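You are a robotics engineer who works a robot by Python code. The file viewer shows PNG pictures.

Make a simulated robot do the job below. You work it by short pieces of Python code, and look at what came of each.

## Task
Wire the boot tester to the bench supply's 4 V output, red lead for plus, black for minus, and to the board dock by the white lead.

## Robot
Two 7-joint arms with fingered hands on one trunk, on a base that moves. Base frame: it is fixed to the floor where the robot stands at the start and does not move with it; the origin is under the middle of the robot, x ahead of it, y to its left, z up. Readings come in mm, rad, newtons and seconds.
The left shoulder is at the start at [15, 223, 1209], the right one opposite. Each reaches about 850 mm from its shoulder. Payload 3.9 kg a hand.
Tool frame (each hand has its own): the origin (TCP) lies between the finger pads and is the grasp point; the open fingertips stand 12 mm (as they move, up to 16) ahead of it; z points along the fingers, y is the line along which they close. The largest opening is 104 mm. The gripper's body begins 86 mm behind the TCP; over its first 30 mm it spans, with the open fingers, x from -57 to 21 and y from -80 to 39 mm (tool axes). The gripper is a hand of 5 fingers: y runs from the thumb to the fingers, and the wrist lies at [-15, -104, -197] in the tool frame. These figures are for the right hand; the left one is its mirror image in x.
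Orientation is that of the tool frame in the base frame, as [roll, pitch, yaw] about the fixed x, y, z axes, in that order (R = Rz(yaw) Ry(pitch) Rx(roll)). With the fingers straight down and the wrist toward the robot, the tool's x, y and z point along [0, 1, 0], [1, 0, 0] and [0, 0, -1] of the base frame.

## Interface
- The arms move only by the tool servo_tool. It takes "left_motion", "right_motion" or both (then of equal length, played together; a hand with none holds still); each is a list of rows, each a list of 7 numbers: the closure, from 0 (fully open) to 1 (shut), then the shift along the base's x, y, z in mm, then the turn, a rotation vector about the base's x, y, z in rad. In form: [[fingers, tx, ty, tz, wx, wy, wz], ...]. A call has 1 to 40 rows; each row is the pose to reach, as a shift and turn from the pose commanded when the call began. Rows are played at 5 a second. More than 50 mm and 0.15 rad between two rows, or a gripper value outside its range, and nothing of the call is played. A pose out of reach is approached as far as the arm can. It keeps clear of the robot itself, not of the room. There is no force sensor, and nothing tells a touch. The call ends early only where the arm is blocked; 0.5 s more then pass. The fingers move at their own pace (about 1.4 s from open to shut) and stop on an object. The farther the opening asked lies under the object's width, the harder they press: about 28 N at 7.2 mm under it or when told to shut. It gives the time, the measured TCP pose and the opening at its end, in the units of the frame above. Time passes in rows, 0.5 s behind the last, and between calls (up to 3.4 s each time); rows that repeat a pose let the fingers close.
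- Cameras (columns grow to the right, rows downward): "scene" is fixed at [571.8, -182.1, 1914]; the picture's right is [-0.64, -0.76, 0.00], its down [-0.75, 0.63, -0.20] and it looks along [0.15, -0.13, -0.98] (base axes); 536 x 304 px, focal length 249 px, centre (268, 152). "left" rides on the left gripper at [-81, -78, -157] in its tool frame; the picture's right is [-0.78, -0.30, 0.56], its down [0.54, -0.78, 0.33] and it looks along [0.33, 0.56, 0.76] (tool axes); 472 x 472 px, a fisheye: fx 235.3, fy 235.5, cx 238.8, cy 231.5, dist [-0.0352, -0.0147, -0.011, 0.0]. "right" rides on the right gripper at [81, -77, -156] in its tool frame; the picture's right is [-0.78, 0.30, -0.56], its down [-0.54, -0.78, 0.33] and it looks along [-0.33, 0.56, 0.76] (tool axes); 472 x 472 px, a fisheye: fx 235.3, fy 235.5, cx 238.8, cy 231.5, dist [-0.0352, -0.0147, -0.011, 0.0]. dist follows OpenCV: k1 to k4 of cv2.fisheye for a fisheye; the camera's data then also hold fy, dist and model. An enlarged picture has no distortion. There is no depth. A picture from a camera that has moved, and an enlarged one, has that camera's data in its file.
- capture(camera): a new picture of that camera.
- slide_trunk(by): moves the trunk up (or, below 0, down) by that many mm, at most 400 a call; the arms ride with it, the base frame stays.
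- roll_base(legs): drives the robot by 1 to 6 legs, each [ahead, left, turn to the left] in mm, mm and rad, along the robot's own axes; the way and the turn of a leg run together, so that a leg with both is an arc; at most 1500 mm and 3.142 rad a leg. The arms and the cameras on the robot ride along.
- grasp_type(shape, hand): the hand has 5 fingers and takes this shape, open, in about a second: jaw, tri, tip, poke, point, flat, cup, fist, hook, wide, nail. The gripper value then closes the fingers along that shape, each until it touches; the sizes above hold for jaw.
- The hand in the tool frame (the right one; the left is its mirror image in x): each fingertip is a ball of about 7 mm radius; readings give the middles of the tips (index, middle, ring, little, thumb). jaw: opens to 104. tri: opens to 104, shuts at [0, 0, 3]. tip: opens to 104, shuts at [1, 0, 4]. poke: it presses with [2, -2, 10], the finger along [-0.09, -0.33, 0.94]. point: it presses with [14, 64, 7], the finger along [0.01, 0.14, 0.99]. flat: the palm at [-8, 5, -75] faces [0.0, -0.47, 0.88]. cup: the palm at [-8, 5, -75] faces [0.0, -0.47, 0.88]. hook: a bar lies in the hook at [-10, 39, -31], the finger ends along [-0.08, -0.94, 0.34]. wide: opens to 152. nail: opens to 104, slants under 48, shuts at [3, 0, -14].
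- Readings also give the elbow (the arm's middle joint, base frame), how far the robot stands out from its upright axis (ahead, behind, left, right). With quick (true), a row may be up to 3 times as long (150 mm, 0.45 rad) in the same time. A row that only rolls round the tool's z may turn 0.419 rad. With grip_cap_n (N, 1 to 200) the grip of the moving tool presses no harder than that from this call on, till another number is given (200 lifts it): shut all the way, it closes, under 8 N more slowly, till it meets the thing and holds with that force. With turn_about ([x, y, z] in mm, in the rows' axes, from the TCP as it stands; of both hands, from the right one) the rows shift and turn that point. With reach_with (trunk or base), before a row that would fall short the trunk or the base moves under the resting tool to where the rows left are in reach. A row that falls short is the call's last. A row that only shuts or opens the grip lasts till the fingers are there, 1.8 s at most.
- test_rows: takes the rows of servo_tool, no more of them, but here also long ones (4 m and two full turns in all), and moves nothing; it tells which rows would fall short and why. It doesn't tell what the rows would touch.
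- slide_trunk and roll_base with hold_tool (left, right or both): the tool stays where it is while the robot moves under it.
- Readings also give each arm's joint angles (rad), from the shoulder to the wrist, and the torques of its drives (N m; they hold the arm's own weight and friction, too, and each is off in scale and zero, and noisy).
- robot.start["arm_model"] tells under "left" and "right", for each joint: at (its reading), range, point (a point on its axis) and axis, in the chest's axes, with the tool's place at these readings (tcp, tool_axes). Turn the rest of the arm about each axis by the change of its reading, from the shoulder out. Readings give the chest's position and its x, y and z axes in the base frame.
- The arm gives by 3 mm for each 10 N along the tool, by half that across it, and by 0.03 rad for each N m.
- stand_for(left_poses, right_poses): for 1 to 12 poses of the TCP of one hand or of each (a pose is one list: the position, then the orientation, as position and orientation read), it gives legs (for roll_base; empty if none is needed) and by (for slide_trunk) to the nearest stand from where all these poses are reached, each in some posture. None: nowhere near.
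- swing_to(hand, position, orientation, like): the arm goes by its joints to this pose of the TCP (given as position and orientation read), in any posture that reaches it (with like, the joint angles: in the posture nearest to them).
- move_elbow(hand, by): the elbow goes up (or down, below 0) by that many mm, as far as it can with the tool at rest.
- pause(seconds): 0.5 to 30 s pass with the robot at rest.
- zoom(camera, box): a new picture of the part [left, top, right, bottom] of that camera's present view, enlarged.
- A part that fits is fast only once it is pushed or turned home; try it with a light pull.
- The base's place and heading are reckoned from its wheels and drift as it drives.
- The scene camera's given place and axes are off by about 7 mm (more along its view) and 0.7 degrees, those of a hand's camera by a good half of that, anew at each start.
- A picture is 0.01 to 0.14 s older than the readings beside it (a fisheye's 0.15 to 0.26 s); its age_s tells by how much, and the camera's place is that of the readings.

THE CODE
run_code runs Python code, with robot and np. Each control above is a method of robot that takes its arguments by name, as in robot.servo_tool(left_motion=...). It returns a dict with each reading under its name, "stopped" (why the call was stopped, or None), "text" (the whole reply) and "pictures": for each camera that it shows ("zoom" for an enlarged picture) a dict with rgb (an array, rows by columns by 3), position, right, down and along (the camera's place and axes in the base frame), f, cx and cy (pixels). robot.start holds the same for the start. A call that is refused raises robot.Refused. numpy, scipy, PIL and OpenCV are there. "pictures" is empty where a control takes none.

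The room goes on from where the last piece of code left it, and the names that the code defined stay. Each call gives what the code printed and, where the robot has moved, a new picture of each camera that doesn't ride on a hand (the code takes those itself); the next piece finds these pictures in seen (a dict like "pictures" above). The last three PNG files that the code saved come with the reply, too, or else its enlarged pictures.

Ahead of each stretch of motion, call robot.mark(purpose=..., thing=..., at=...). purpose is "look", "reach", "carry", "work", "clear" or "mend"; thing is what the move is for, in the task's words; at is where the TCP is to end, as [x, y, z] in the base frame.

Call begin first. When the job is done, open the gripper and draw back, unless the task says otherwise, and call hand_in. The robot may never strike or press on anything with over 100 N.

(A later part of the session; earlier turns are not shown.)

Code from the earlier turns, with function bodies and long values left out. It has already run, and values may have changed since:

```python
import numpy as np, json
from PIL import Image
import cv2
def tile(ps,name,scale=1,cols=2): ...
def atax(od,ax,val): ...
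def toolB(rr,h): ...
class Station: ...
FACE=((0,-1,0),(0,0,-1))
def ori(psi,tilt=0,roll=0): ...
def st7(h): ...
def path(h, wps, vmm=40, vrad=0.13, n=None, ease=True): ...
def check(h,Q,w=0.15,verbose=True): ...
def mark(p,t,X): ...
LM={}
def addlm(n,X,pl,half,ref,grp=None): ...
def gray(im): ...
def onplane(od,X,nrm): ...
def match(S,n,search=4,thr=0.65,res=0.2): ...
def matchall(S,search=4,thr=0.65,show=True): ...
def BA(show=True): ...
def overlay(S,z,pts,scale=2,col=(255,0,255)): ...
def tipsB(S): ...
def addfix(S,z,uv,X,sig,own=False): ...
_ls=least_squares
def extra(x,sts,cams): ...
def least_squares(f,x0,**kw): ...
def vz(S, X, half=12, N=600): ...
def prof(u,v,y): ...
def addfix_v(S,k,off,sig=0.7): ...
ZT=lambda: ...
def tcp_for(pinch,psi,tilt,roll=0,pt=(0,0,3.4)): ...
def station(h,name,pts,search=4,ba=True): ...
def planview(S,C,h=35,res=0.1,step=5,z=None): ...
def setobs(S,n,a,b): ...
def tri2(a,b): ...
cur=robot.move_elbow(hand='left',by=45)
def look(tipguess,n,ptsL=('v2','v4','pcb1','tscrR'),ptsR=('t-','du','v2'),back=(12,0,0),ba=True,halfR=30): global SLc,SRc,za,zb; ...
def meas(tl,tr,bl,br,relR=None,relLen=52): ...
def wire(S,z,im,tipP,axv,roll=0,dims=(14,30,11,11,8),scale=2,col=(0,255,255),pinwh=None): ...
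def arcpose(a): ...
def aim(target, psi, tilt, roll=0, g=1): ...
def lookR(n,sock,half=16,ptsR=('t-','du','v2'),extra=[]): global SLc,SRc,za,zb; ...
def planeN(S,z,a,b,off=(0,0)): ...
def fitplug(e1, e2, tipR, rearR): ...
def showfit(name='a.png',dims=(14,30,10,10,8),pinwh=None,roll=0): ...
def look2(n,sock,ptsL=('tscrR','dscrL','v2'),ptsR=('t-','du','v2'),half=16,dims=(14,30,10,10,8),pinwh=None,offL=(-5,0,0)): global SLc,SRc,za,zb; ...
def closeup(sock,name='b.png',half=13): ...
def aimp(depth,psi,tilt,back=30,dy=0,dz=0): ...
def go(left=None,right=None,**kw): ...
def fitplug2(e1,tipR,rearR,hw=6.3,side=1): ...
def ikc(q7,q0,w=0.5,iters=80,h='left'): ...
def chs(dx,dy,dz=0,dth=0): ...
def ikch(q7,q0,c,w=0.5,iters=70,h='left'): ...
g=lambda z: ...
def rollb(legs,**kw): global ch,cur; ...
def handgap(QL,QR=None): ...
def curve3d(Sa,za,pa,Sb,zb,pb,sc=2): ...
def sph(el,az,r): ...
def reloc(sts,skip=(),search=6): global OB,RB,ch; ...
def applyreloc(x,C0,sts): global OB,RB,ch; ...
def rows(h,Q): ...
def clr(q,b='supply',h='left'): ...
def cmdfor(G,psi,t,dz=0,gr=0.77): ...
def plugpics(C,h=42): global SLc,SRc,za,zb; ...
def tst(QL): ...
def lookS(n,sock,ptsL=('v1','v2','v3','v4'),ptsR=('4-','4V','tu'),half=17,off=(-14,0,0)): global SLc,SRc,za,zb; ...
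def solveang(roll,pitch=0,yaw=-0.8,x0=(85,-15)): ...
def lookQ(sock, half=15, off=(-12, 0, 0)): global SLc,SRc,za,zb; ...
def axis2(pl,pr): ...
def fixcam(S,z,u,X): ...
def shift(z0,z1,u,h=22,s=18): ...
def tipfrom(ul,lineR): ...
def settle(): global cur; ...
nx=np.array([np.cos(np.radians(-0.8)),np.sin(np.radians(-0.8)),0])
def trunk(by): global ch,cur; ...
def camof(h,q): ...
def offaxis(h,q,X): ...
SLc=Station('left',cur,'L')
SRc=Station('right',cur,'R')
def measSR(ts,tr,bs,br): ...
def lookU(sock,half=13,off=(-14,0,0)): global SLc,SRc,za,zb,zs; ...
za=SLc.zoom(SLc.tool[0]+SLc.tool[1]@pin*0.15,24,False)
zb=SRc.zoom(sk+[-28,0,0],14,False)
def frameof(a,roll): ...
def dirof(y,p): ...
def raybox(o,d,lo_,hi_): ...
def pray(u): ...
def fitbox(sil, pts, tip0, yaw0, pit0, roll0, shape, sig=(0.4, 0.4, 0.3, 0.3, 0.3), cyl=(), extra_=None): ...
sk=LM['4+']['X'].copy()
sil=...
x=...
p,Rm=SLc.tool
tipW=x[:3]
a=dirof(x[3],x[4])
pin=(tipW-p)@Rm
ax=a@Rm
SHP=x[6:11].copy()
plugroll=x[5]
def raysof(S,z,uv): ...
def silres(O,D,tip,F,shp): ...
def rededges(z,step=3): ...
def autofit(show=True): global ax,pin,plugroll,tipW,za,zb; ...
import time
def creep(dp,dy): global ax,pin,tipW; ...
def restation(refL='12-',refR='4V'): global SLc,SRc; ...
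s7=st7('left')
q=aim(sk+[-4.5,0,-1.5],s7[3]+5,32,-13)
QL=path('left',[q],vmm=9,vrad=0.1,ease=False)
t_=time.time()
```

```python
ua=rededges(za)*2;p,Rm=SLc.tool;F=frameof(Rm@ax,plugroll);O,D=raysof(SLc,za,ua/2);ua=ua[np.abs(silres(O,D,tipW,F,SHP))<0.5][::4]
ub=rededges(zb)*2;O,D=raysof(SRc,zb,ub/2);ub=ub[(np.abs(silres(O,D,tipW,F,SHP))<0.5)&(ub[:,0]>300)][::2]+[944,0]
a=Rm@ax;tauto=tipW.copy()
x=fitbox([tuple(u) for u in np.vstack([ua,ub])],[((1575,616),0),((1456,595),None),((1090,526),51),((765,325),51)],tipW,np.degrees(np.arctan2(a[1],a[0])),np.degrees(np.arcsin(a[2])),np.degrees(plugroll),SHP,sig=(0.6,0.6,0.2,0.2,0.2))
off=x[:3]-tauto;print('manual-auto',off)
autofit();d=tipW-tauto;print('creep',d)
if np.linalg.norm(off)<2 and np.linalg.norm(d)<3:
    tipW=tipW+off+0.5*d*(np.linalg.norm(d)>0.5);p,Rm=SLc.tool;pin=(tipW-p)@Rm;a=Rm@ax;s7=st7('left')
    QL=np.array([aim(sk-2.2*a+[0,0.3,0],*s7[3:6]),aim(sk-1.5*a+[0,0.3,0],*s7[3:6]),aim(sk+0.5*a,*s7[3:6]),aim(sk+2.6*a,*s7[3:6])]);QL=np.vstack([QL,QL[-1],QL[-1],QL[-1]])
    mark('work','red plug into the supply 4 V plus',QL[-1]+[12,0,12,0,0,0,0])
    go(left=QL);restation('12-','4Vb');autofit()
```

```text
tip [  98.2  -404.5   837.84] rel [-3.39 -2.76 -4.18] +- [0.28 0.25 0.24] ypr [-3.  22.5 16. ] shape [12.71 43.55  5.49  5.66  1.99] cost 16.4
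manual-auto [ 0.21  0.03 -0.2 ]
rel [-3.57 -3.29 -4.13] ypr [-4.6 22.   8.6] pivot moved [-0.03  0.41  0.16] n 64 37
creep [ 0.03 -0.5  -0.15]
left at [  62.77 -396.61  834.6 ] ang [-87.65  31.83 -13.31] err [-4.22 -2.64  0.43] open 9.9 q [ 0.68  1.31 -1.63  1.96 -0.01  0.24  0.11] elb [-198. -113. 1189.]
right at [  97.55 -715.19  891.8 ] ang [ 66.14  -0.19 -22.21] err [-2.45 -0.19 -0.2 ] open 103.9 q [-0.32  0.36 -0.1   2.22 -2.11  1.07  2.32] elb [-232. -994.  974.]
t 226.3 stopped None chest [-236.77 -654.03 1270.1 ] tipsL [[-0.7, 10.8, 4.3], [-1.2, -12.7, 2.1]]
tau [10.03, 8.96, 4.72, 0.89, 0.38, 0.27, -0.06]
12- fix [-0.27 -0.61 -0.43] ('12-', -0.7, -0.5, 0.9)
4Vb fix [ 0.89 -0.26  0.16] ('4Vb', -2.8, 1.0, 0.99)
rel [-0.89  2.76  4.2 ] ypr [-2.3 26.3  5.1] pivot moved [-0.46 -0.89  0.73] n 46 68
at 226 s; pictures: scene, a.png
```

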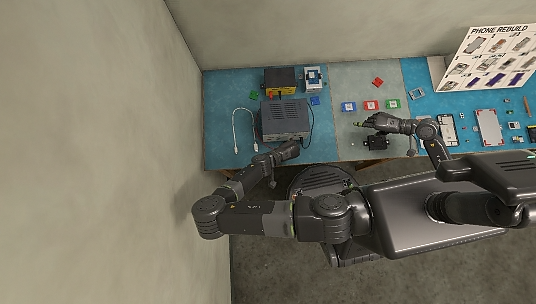

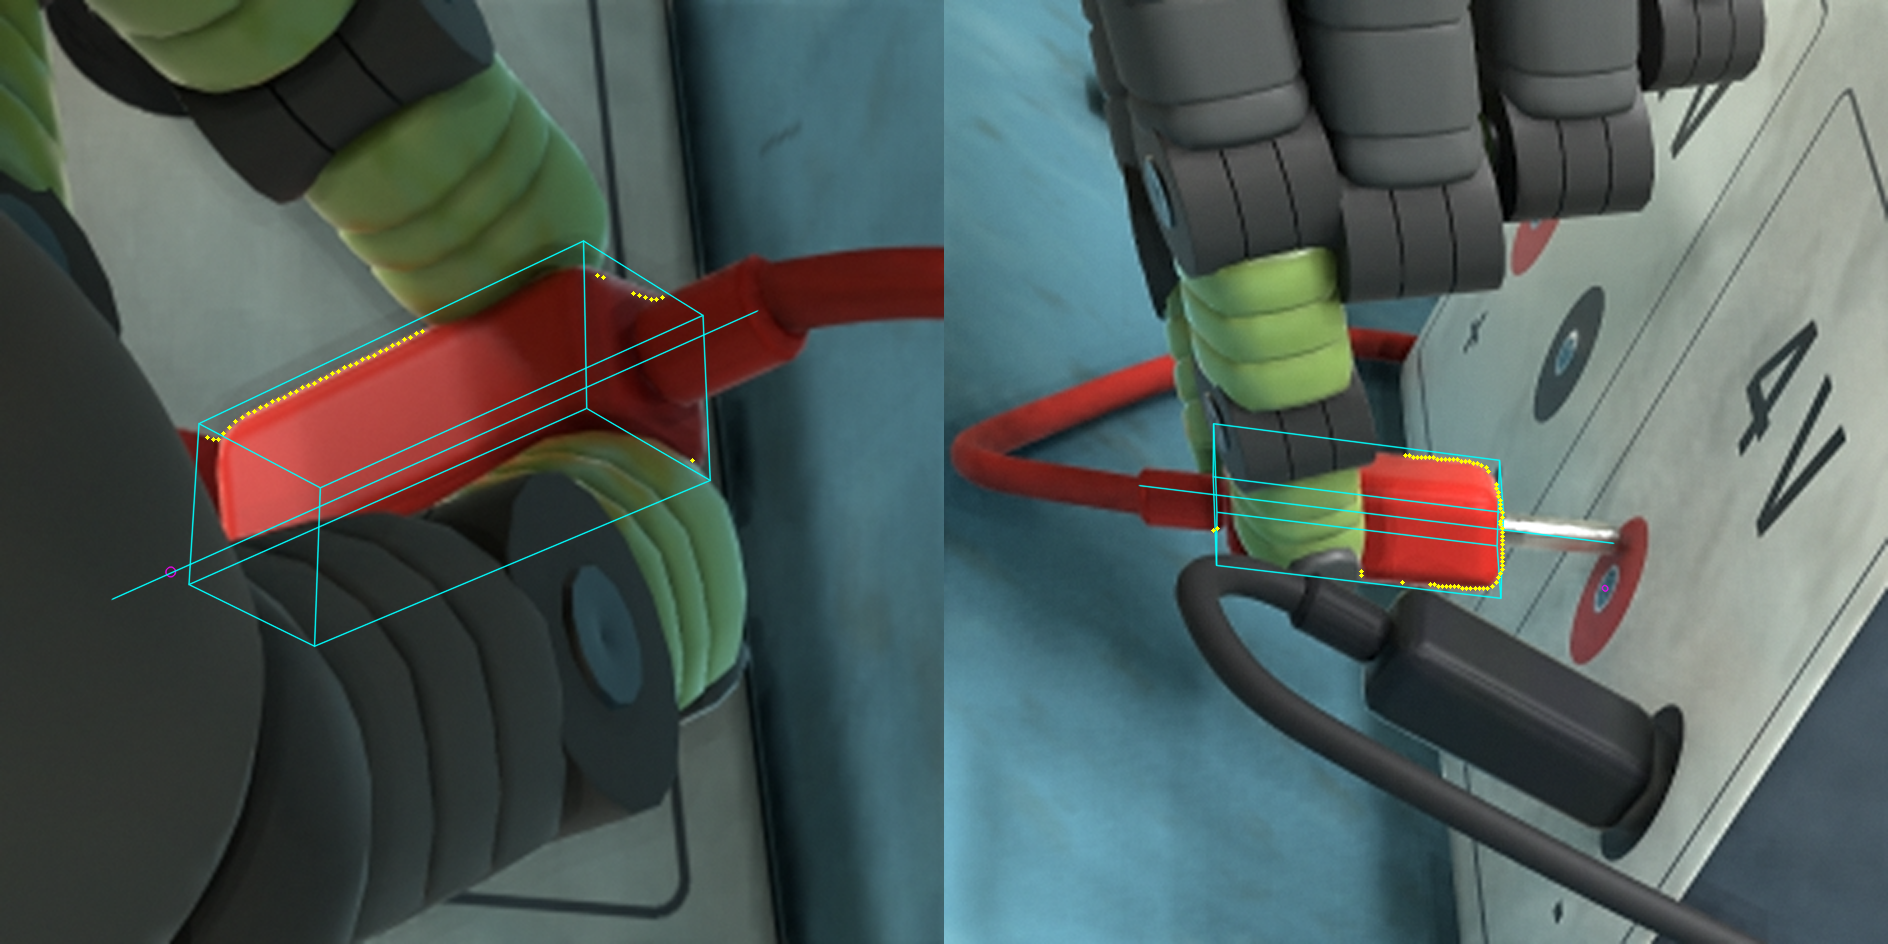

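```python
s7=st7('left');p,Rm=toolB(cur,'left');a=Rm@ax
b0=np.array([-2.6,-2.8,0.4])
def cmdtip(X,ps,tl,rl): return np.r_[np.array(X)-(tipW-(p+Rm@pin))-ori(ps,tl,rl)@pin-b0,ps,tl,rl,1]
q1=cmdtip(sk+[-2.6,2.2,3],s7[3],31.5,-13);q2=cmdtip(sk+[-2.8,0,-0.9],s7[3],31,-13);print(s7,q1,q2)
QL=np.array([q1,q2,q2,q2,q2]);check('left',QL+np.r_[b0,0,0,0,0])
mark('mend','red plug, tip beside the hole',q2)
go(left=QL);restation('12-','4Vb');autofit()
```

```text
[  66.99 -393.97  834.17  -88.01   32.    -13.      1.  ] [  63.62 -394.03  833.23  -88.01   31.5   -13.      1.  ] [  63.33 -396.15  829.66  -88.01   31.    -13.      1.  ]
left 5 rows ikerr 0.0 q [ 0.6   1.3  -1.54  1.95 -0.19  0.23  0.29] elbow [-202. -111. 1181.] {'table': (20, 'ttip', 4), 'supply': (13, 'lPIP', 1), 'lwall': (56, 'elbow', 0)}
left at [  60.87 -400.26  828.6 ] ang [-87.98  30.74 -13.16] err [-2.46 -4.11 -1.06] open 9.9 q [ 0.71  1.3  -1.67  1.95 -0.04  0.24  0.15] elb [-191. -113. 1188.]
right at [  97.77 -715.15  891.8 ] ang [ 66.14  -0.19 -22.21] err [-2.23 -0.15 -0.2 ] open 103.9 q [-0.32  0.36 -0.1   2.22 -2.11  1.07  2.32] elb [-232. -994.  974.]
t 227.4 stopped None chest [-236.47 -653.93 1270.1 ] tipsL [[-0.7, 10.8, 4.3], [-1.2, -12.7, 2.1]]
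tau [8.68, 8.29, 3.91, 1.55, 0.36, 0.38, 0.01]
12- fix [ 0.16 -0.03  0.53] ('12-', 0.0, 0.6, 0.9)
4Vb fix [ 0.9  -0.28  0.12] ('4Vb', -2.8, 1.0, 0.99)
rel [-1.83  0.54 -3.65] ypr [-0.  22.6 10.7] pivot moved [0.07 0.22 0.38] n 47 35
at 227 s; pictures: scene, a.png
```

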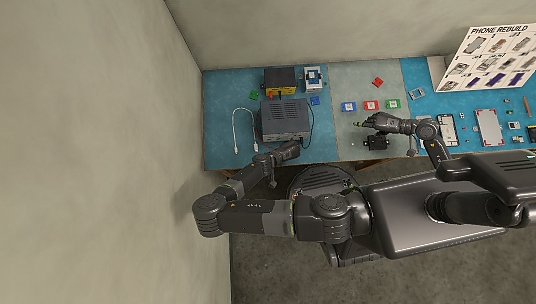

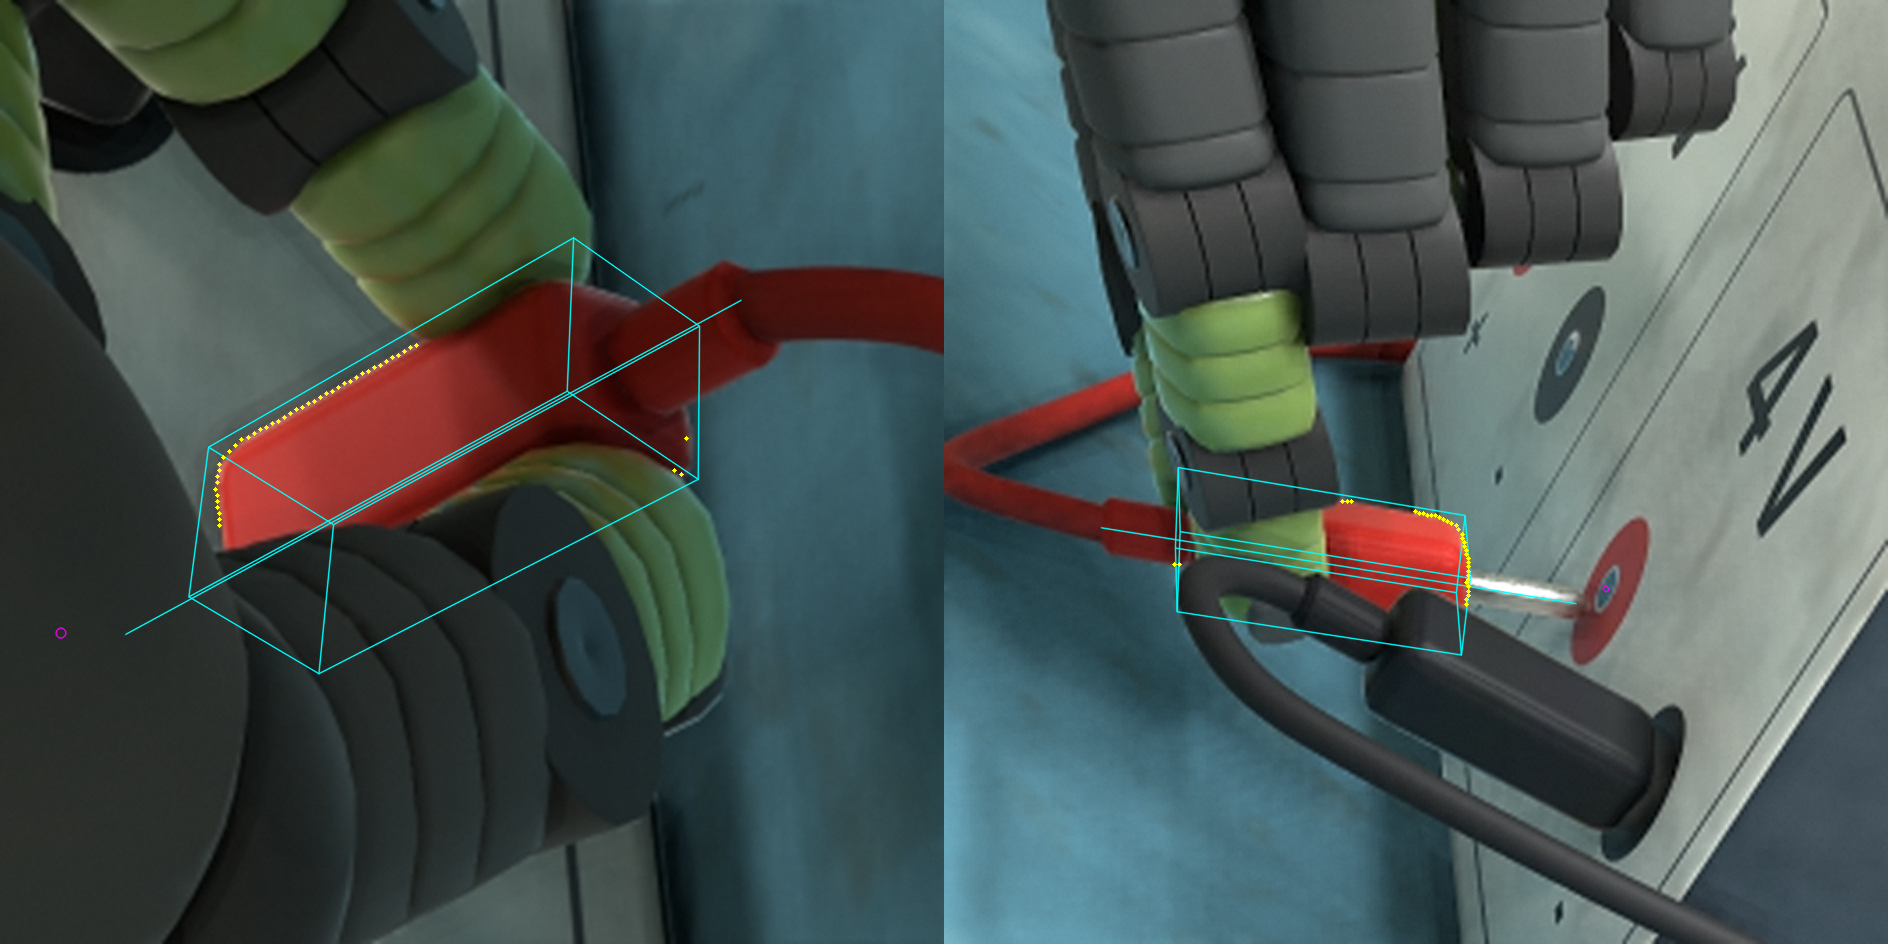

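```python
s7=st7('left');q=s7+[0,-1.7,2.7,0,0,0,0]
go(left=np.array([q,q,q,q]));restation('12-','4Vb');autofit()
```

```text
left at [  62.2  -400.89  833.4 ] ang [-88.06  30.75 -13.21] err [-1.12 -3.04  1.04] open 9.9 q [ 0.72  1.3  -1.68  1.96 -0.04  0.23  0.16] elb [-193. -113. 1188.]
right at [  97.77 -715.15  891.7 ] ang [ 66.14  -0.19 -22.21] err [-2.23 -0.15 -0.3 ] open 103.9 q [-0.32  0.36 -0.1   2.22 -2.11  1.07  2.32] elb [-232. -994.  974.]
t 228.3 stopped None chest [-236.47 -653.93 1270.1 ] tipsL [[-0.7, 10.8, 4.3], [-1.2, -12.7, 2.1]]
tau [8.29, 7.75, 4.09, 1.32, 0.44, 0.44, -0.13]
12- fix [-0.43 -0.87 -0.75] ('12-', -1.0, -0.9, 0.9)
4Vb fix [ 0.9  -0.26  0.18] ('4Vb', -2.8, 1.1, 0.99)
rel [-0.57 -2.02 -1.93] ypr [-3.4 19.5 10.2] pivot moved [-0.71  0.08 -1.26] n 47 40
at 228 s; pictures: scene, a.png
```

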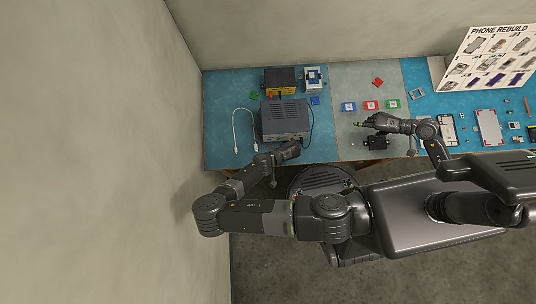

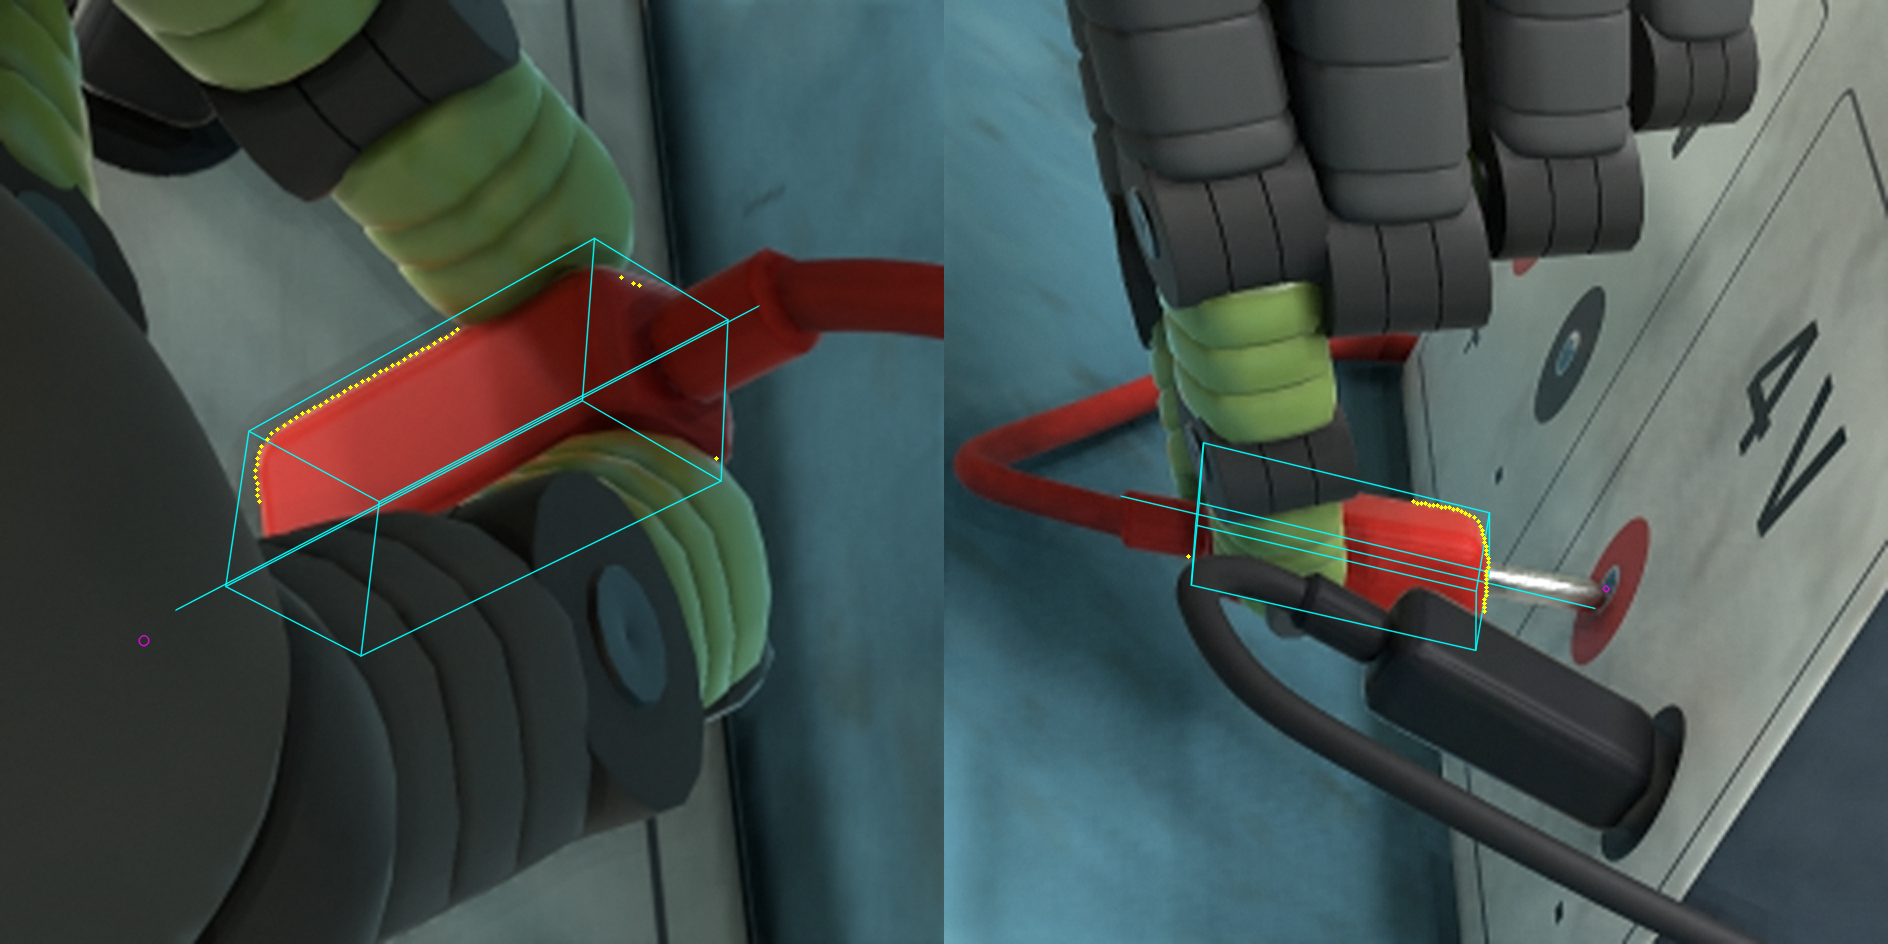

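```python
def manfit(pts,extraR=()):
    global tipW,pin,ax,plugroll
    p,Rm=SLc.tool;a=Rm@ax;F=frameof(a,plugroll)
    ua=rededges(za)*2;O,D=raysof(SLc,za,ua/2);ua=ua[np.abs(silres(O,D,tipW,F,SHP))<0.5][::4]
    ub=rededges(zb)*2;O,D=raysof(SRc,zb,ub/2);ub=ub[(np.abs(silres(O,D,tipW,F,SHP))<0.5)&(ub[:,0]>300)][::2]+[944,0]
    x=fitbox([tuple(u) for u in np.vstack([ua,ub])]+list(extraR),pts,tipW,np.degrees(np.arctan2(a[1],a[0])),np.degrees(np.arcsin(a[2])),np.degrees(plugroll),SHP,sig=(0.6,0.6,0.15,0.15,0.2))
    tipW=x[:3];pin=(tipW-p)@Rm;ax=dirof(x[3],x[4])@Rm;plugroll=x[5]
manfit([((1607,596),0),((1489,582),None),((1123,520),51),((790,300),51)],[(1365,494)])
cu=closeup('4+',half=10)
```

```text
tip [ 100.85 -402.99  841.12] rel [-0.74 -1.26 -0.9 ] +- [0.28 0.25 0.27] ypr [-0.9 23.1 11.2] shape [12.91 42.54  5.59  5.4   1.99] cost 19.0
at 228 s; pictures: b.png
```

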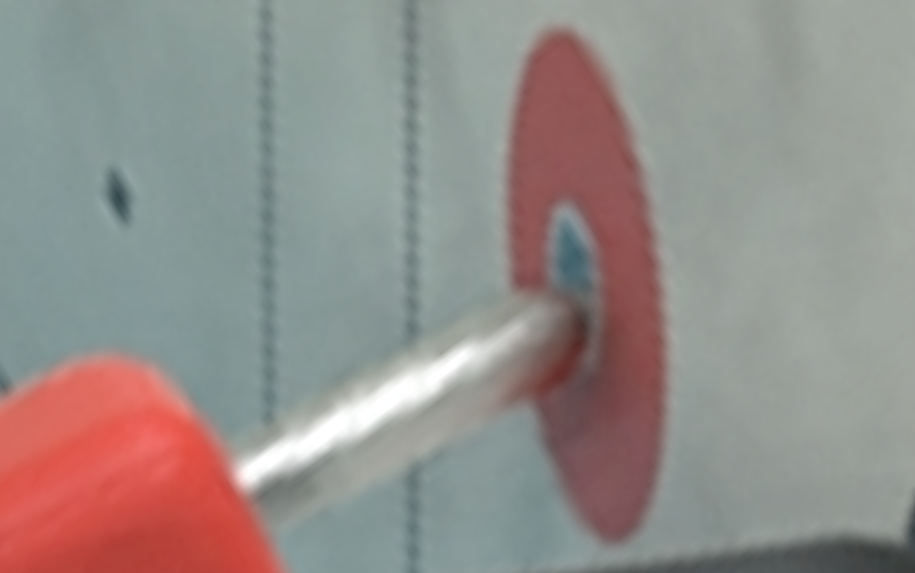

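```python
s7=st7('left');q1=s7+[0.5,0.7,0.6,0,0,0,0];q2=s7+[3.8,0.7,1.9,0,0,0,0]
mark('work','red plug into the supply 4 V plus',q2+[12,0,12,0,0,0,0])
go(left=np.array([q1,q2,q2,q2,q2]));restation('12-','4Vb');autofit();cu=closeup('4+',half=10)
```

```text
left at [  65.12 -400.97  835.3 ] ang [-88.06  30.75 -13.21] err [-2.   -3.82  1.04] open 8.8 q [ 0.75  1.3  -1.7   1.96 -0.06  0.23  0.18] elb [-189. -111. 1190.]
right at [  97.49 -715.11  891.8 ] ang [ 66.14  -0.19 -22.21] err [-2.51 -0.11 -0.2 ] open 103.9 q [-0.32  0.36 -0.1   2.22 -2.11  1.07  2.32] elb [-232. -994.  974.]
t 229.8 stopped None chest [-236.97 -653.93 1270.1 ] tipsL [[-0.4, 9.3, 4.2], [-1.3, -11.9, 3.4]]
tau [10.33, 8.27, 5.26, 0.8, 0.46, 0.21, -0.15]
12- fix [-0.4  -0.13 -1.05] ('12-', -0.2, -1.2, 0.91)
4Vb fix [ 0.78 -0.2   0.21] ('4Vb', -2.4, 1.0, 0.99)
rel [ 1.14 -1.16  0.01] ypr [-3.2 20.7  9.8] pivot moved [-1.56  1.55  0.41] n 49 51
at 230 s; pictures: scene, a.png, b.png
```

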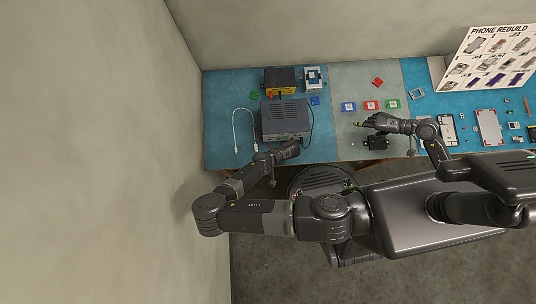

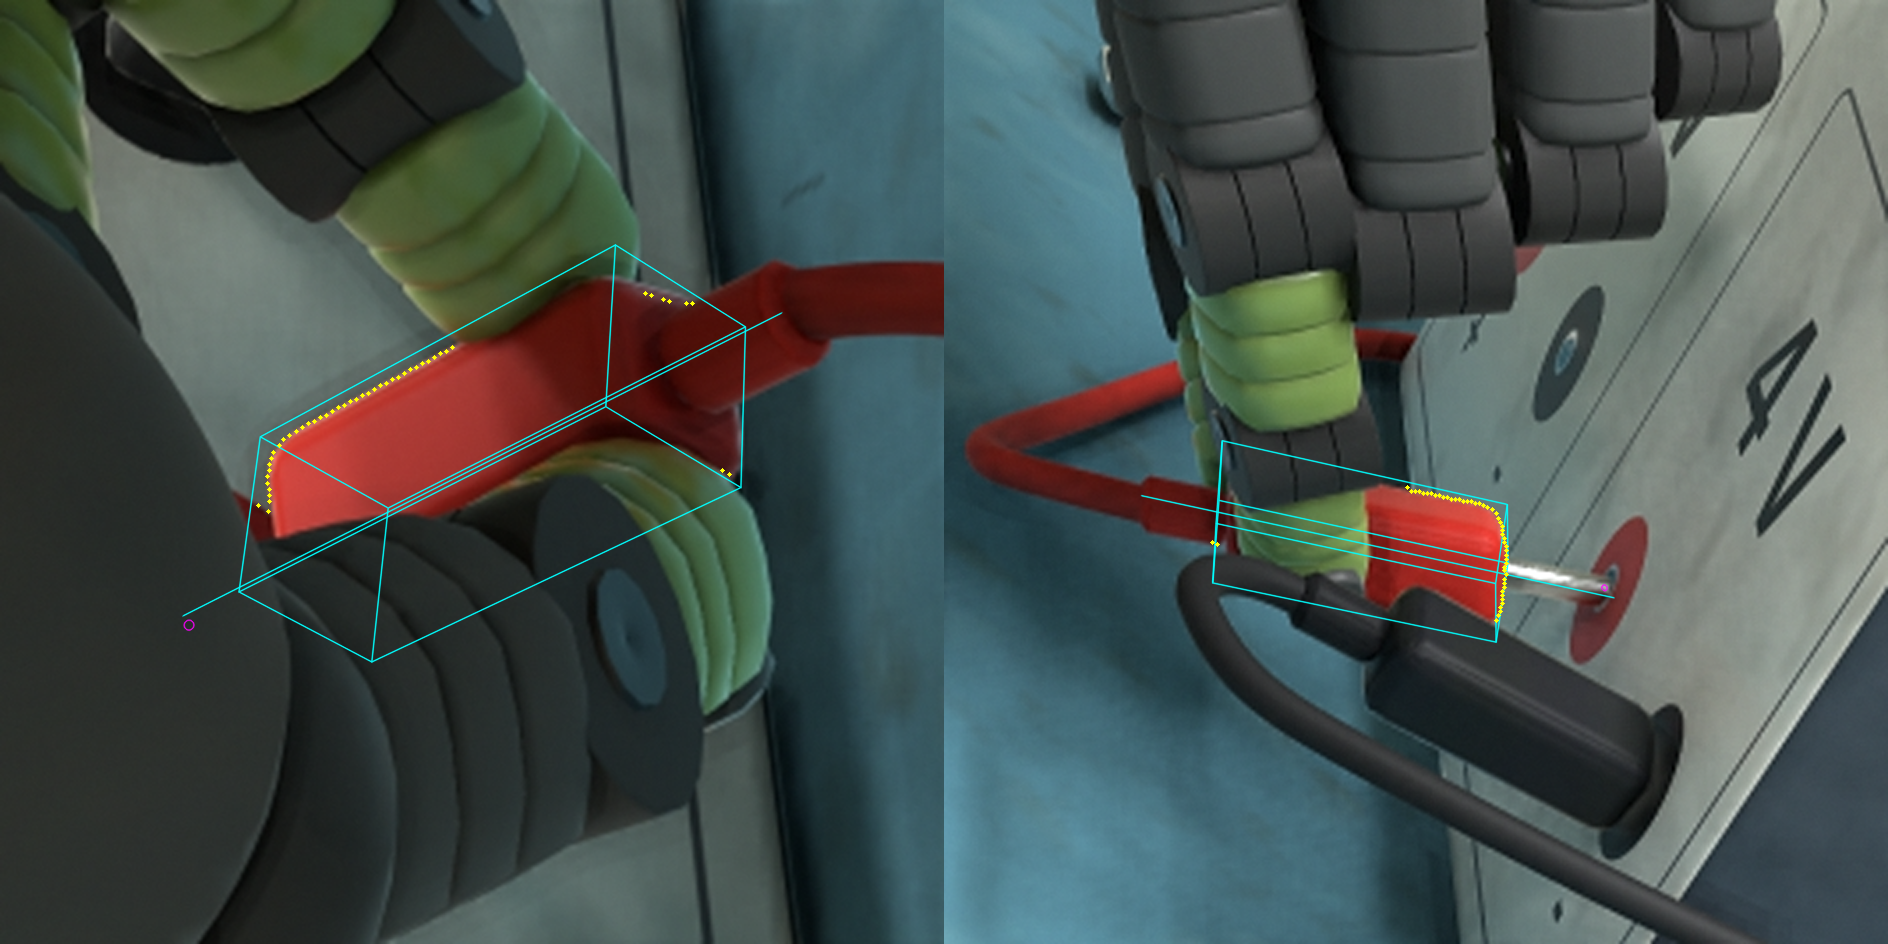

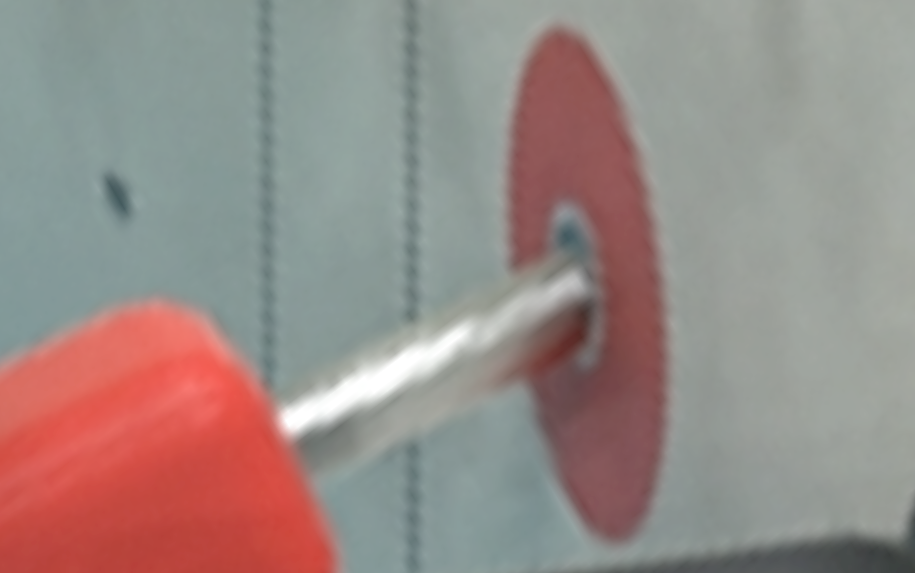

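```python
s7=st7('left')
QL=np.array([s7+[dx,0,dz,0,dt,dr,0] for dx,dz,dt,dr in((-0.5,3.4,0,0),(-0.7,7.0,1,1),(-0.4,10.5,2,2),(0.6,13.2,3,3),(3.5,13.2,3.5,3),(3.5,13.2,3.5,3),(3.5,13.2,3.5,3),(3.5,13.2,3.5,3))])
go(left=QL);restation('12-','4Vb');tipW=sk+[4,0,0];p,Rm=SLc.tool;pin=(tipW-p)@Rm;ax=dirof(-0.03,0.02)@Rm;autofit();cu=closeup('4+',half=10)
```

```text
left at [  67.91 -400.03  847.9 ] ang [-87.99  34.23 -10.02] err [-2.72 -2.87  0.44] open 9.4 q [ 0.7   1.33 -1.63  2.04 -0.05  0.14  0.12] elb [-198. -112. 1194.]
right at [  97.71 -715.07  891.8 ] ang [ 66.14  -0.19 -22.21] err [-2.29 -0.07 -0.2 ] open 103.9 q [-0.32  0.36 -0.1   2.22 -2.11  1.07  2.32] elb [-232. -994.  974.]
t 231.5 stopped None chest [-236.67 -653.83 1270.1 ] tipsL [[-0.4, 9.3, 4.2], [-0.9, -10.9, 2.1]]
tau [9.09, 7.79, 5.6, 1.19, 0.4, 0.35, -0.18]
12- fix [-0.16 -0.7  -0.09] ('12-', -0.7, -0.2, 0.91)
4Vb fix [ 0.92 -0.3   0.08] ('4Vb', -2.9, 1.0, 0.99)
rel [ 5.02 -1.5   0.74] ypr [-4.1  1.4  3.2] pivot moved [ 1.1  -0.04  0.57] n 47 70
at 232 s; pictures: scene, a.png, b.png
```

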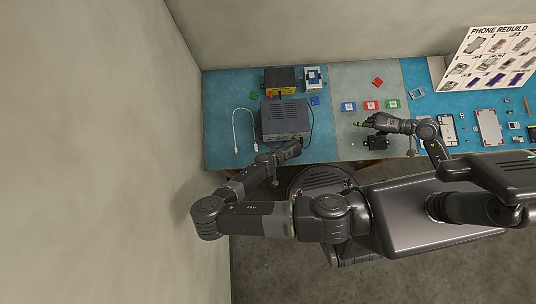

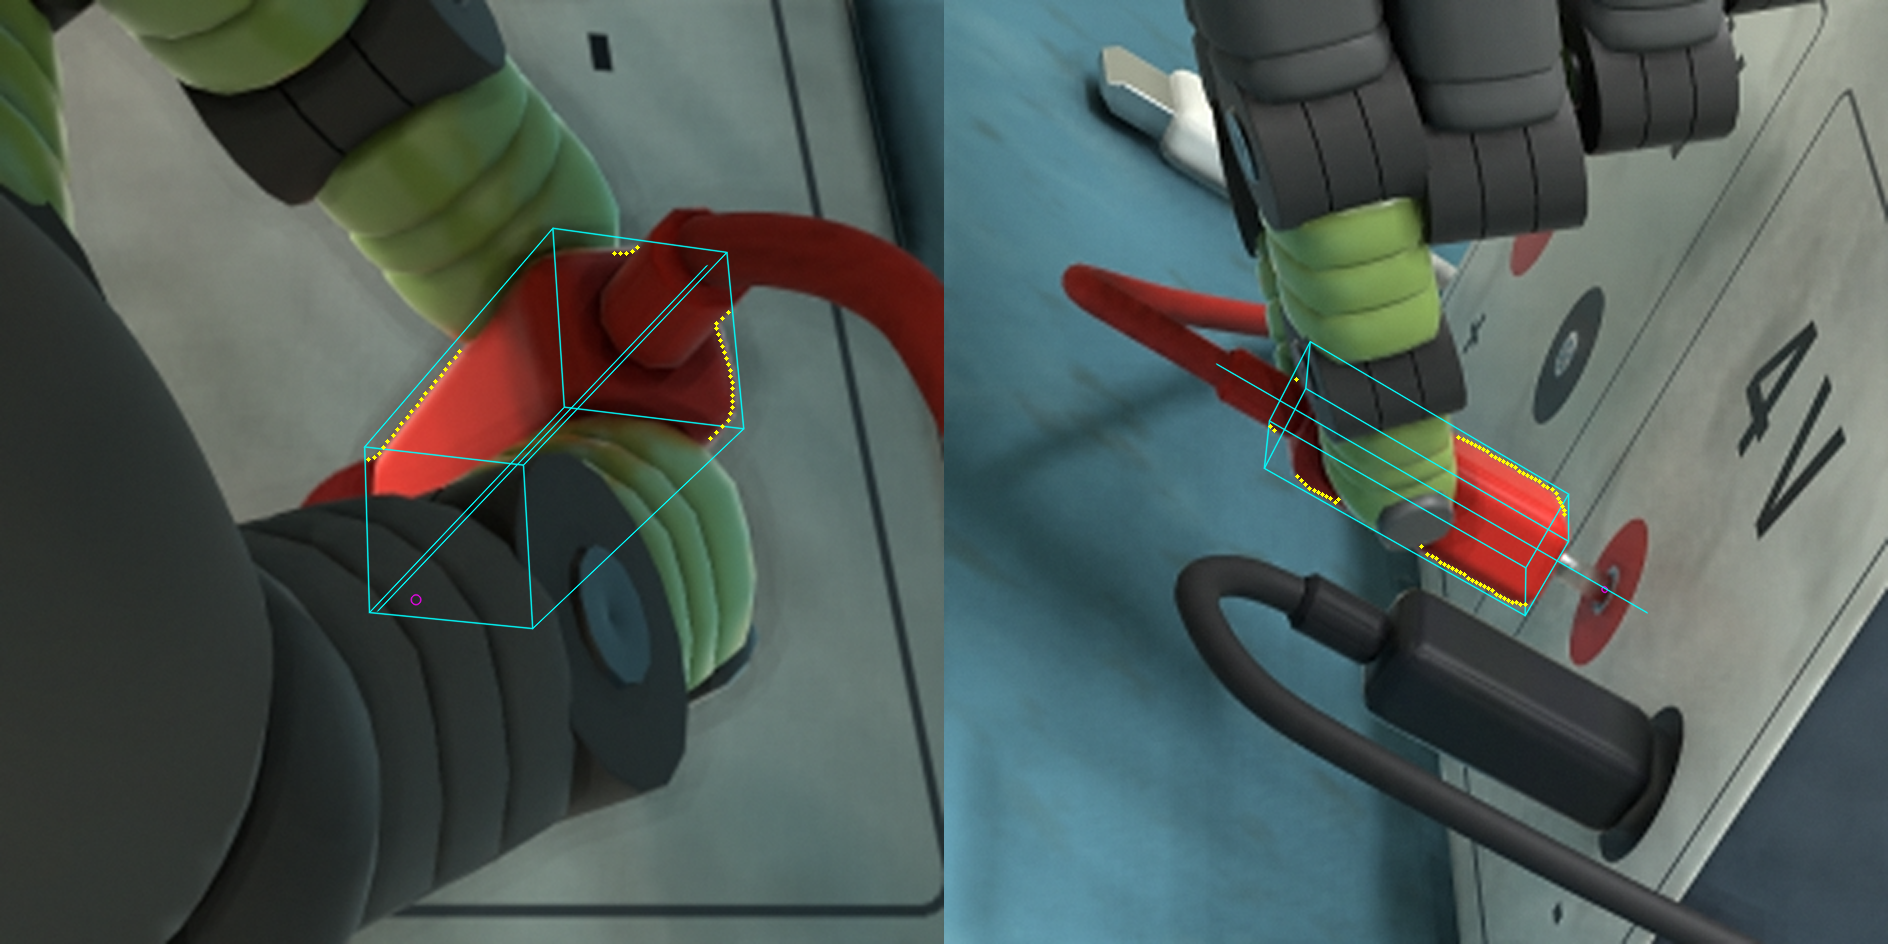

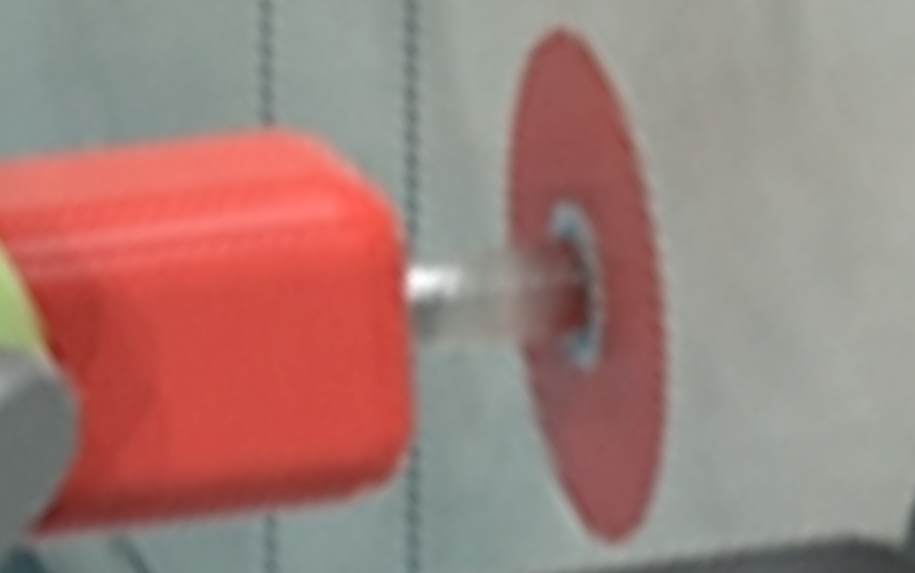

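```python
def lean(s7,dt,dr=0):
    pv=np.array([0,-1,6.]);return np.r_[s7[:3]+ori(*s7[3:6])@pv-ori(s7[3],s7[4]+dt,s7[5]+dr)@pv,s7[3],s7[4]+dt,s7[5]+dr,s7[6]]
s7=st7('left')
go(left=np.array([lean(s7,4,1)+[2,-0.7,0,0,0,0,0],lean(s7,7.5,2)+[4.5,-1.3,0,0,0,0,0]]))
s7=st7('left');QL=np.array([s7+np.r_[nx*d,0,0,0,0] for d in(3,6,9,11.5,11.5,11.5,11.5)]);check('left',QL+np.r_[-7,-3,0,0,0,0,0])
go(left=QL,grip_cap_n=19);restation('12-','4Vb');tipW=sk+[11,0,0];p,Rm=SLc.tool;pin=(tipW-p)@Rm;ax=dirof(-0.03,0.02)@Rm;autofit();cu=closeup('4+',half=10)
```

```text
left at [  68.74 -401.65  847.2 ] ang [-87.97  41.61  -8.3 ] err [-5.78 -2.93  0.23] open 7.1 q [ 0.22  1.31 -1.15  2.05  0.07  0.09 -0.19] elb [-229. -115. 1171.]
right at [  97.35 -715.09  891.9 ] ang [ 66.3   -0.31 -22.21] err [-2.65 -0.09 -0.1 ] open 103.9 q [-0.32  0.36 -0.1   2.22 -2.1   1.07  2.32] elb [-229. -996.  975.]
t 232.4 stopped None chest [-237.7  -654.96 1271.3 ] tipsL [[-0.4, 9.3, 4.2], [-1.3, -12.6, 3.0]]
tau [9.74, 9.12, 6.73, 1.88, 0.18, 0.45, -0.29]
left 7 rows ikerr 0.0 q [ 0.29  1.29 -1.21  2.03  0.04  0.09 -0.15] elbow [-226. -116. 1168.] {'table': (38, 'ttip', 6), 'supply': (7, 'lPIP', 3)}
left at [  76.11 -403.04  848.9 ] ang [-88.07  41.27  -8.38] err [-9.91 -4.16  1.93] open 7.7 q [ 0.32  1.3  -1.24  2.04  0.06  0.09 -0.15] elb [-221. -114. 1170.]
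right at [  96.53 -715.82  892.  ] ang [ 66.27  -0.37 -22.21] err [-3.47 -0.82 -0.  ] open 103.9 q [-0.31  0.36 -0.1   2.22 -2.1   1.07  2.32] elb [-230. -995.  975.]
t 233.9 stopped None chest [-239.18 -652.95 1269.3 ] tipsL [[-2.6, 9.0, 3.9], [-3.2, -10.7, 2.4]]
tau [13.96, 8.48, 8.67, 1.55, 0.01, 0.22, -0.39]
12- fix [-0.29 -0.09 -0.92] ('12-', -0.1, -1.0, 0.9)
4Vb fix [ 1.34 -0.21  0.78] ('4Vb', -4.0, 2.1, 0.99)
rel [11.04 -3.06  1.14] ypr [-3.8  2.7  6.3] pivot moved [ 0.14 -1.78  0.15] n 42 51
at 234 s; pictures: scene, a.png, b.png
```

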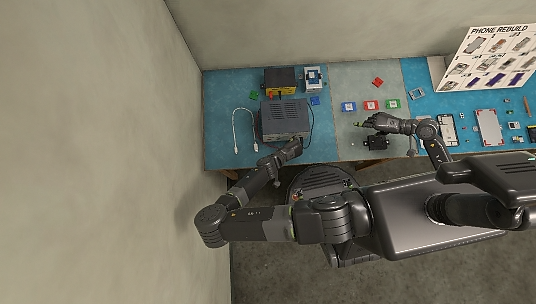

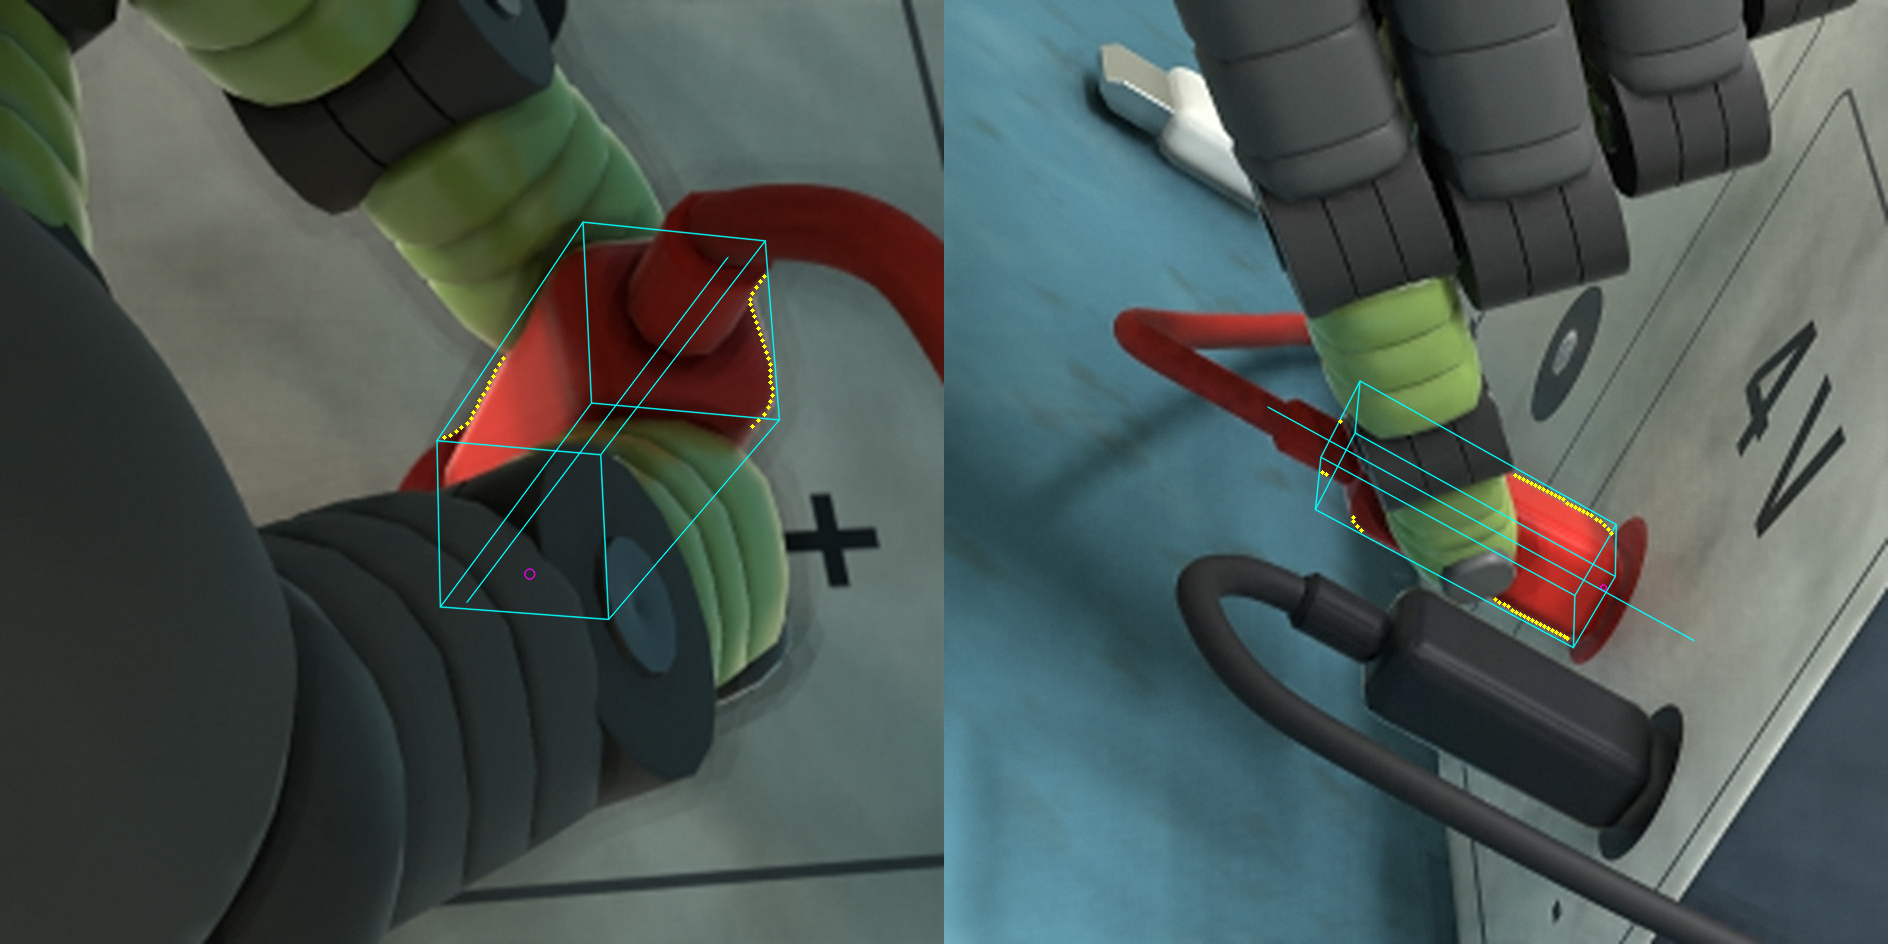

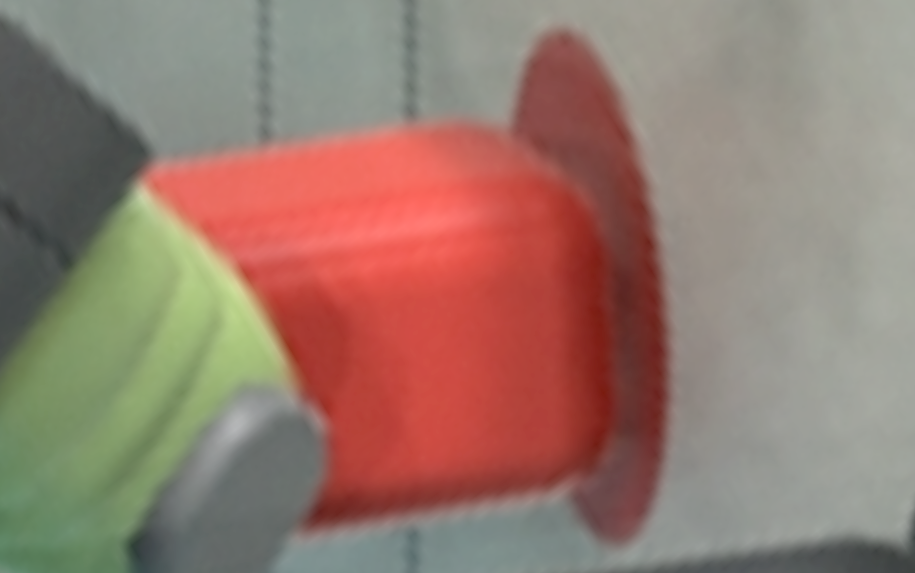

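```python
im0=np.array(Image.open('b.png'))
s7=st7('left');QL=np.array([s7+np.r_[nx*d,0,0,0,0] for d in(2.5,4,4,-2,-7.5,-9.5,-9.5,-9.5,-9.5)])
go(left=QL);SRc2=SRc;restation('12-','4Vb');zb=SRc.zoom(sk+[-22,0,0],14,False);cu=closeup('4+',half=10)
im1=np.array(Image.open('b.png'));tile([im0,im1],'b.png',1);tile([g(zb)],'a.png',2,1)
```

```text
left at [  74.68 -402.11  847.4 ] ang [-88.07  41.81  -8.49] err [-1.84 -3.37  0.43] open 7.3 q [ 0.25  1.3  -1.18  2.05  0.07  0.09 -0.18] elb [-228. -118. 1170.]
right at [  98.21 -715.07  891.2 ] ang [ 66.25  -0.19 -22.15] err [-1.79 -0.07 -0.8 ] open 103.9 q [-0.32  0.36 -0.1   2.22 -2.11  1.07  2.32] elb [-233. -997.  975.]
t 236.0 stopped None chest [-235.74 -654.75 1269.9 ] tipsL [[-1.4, 8.2, 3.6], [-0.8, -12.5, 2.6]]
tau [6.95, 9.36, 3.4, 1.36, 0.25, 0.34, -0.03]
12- fix [-0.04 -0.59  0.12] ('12-', -0.6, 0.1, 0.9)
4Vb fix [ 1.65 -0.32  0.75] ('4Vb', -5.0, 2.4, 0.99)
at 236 s; pictures: scene, b.png, a.png
```

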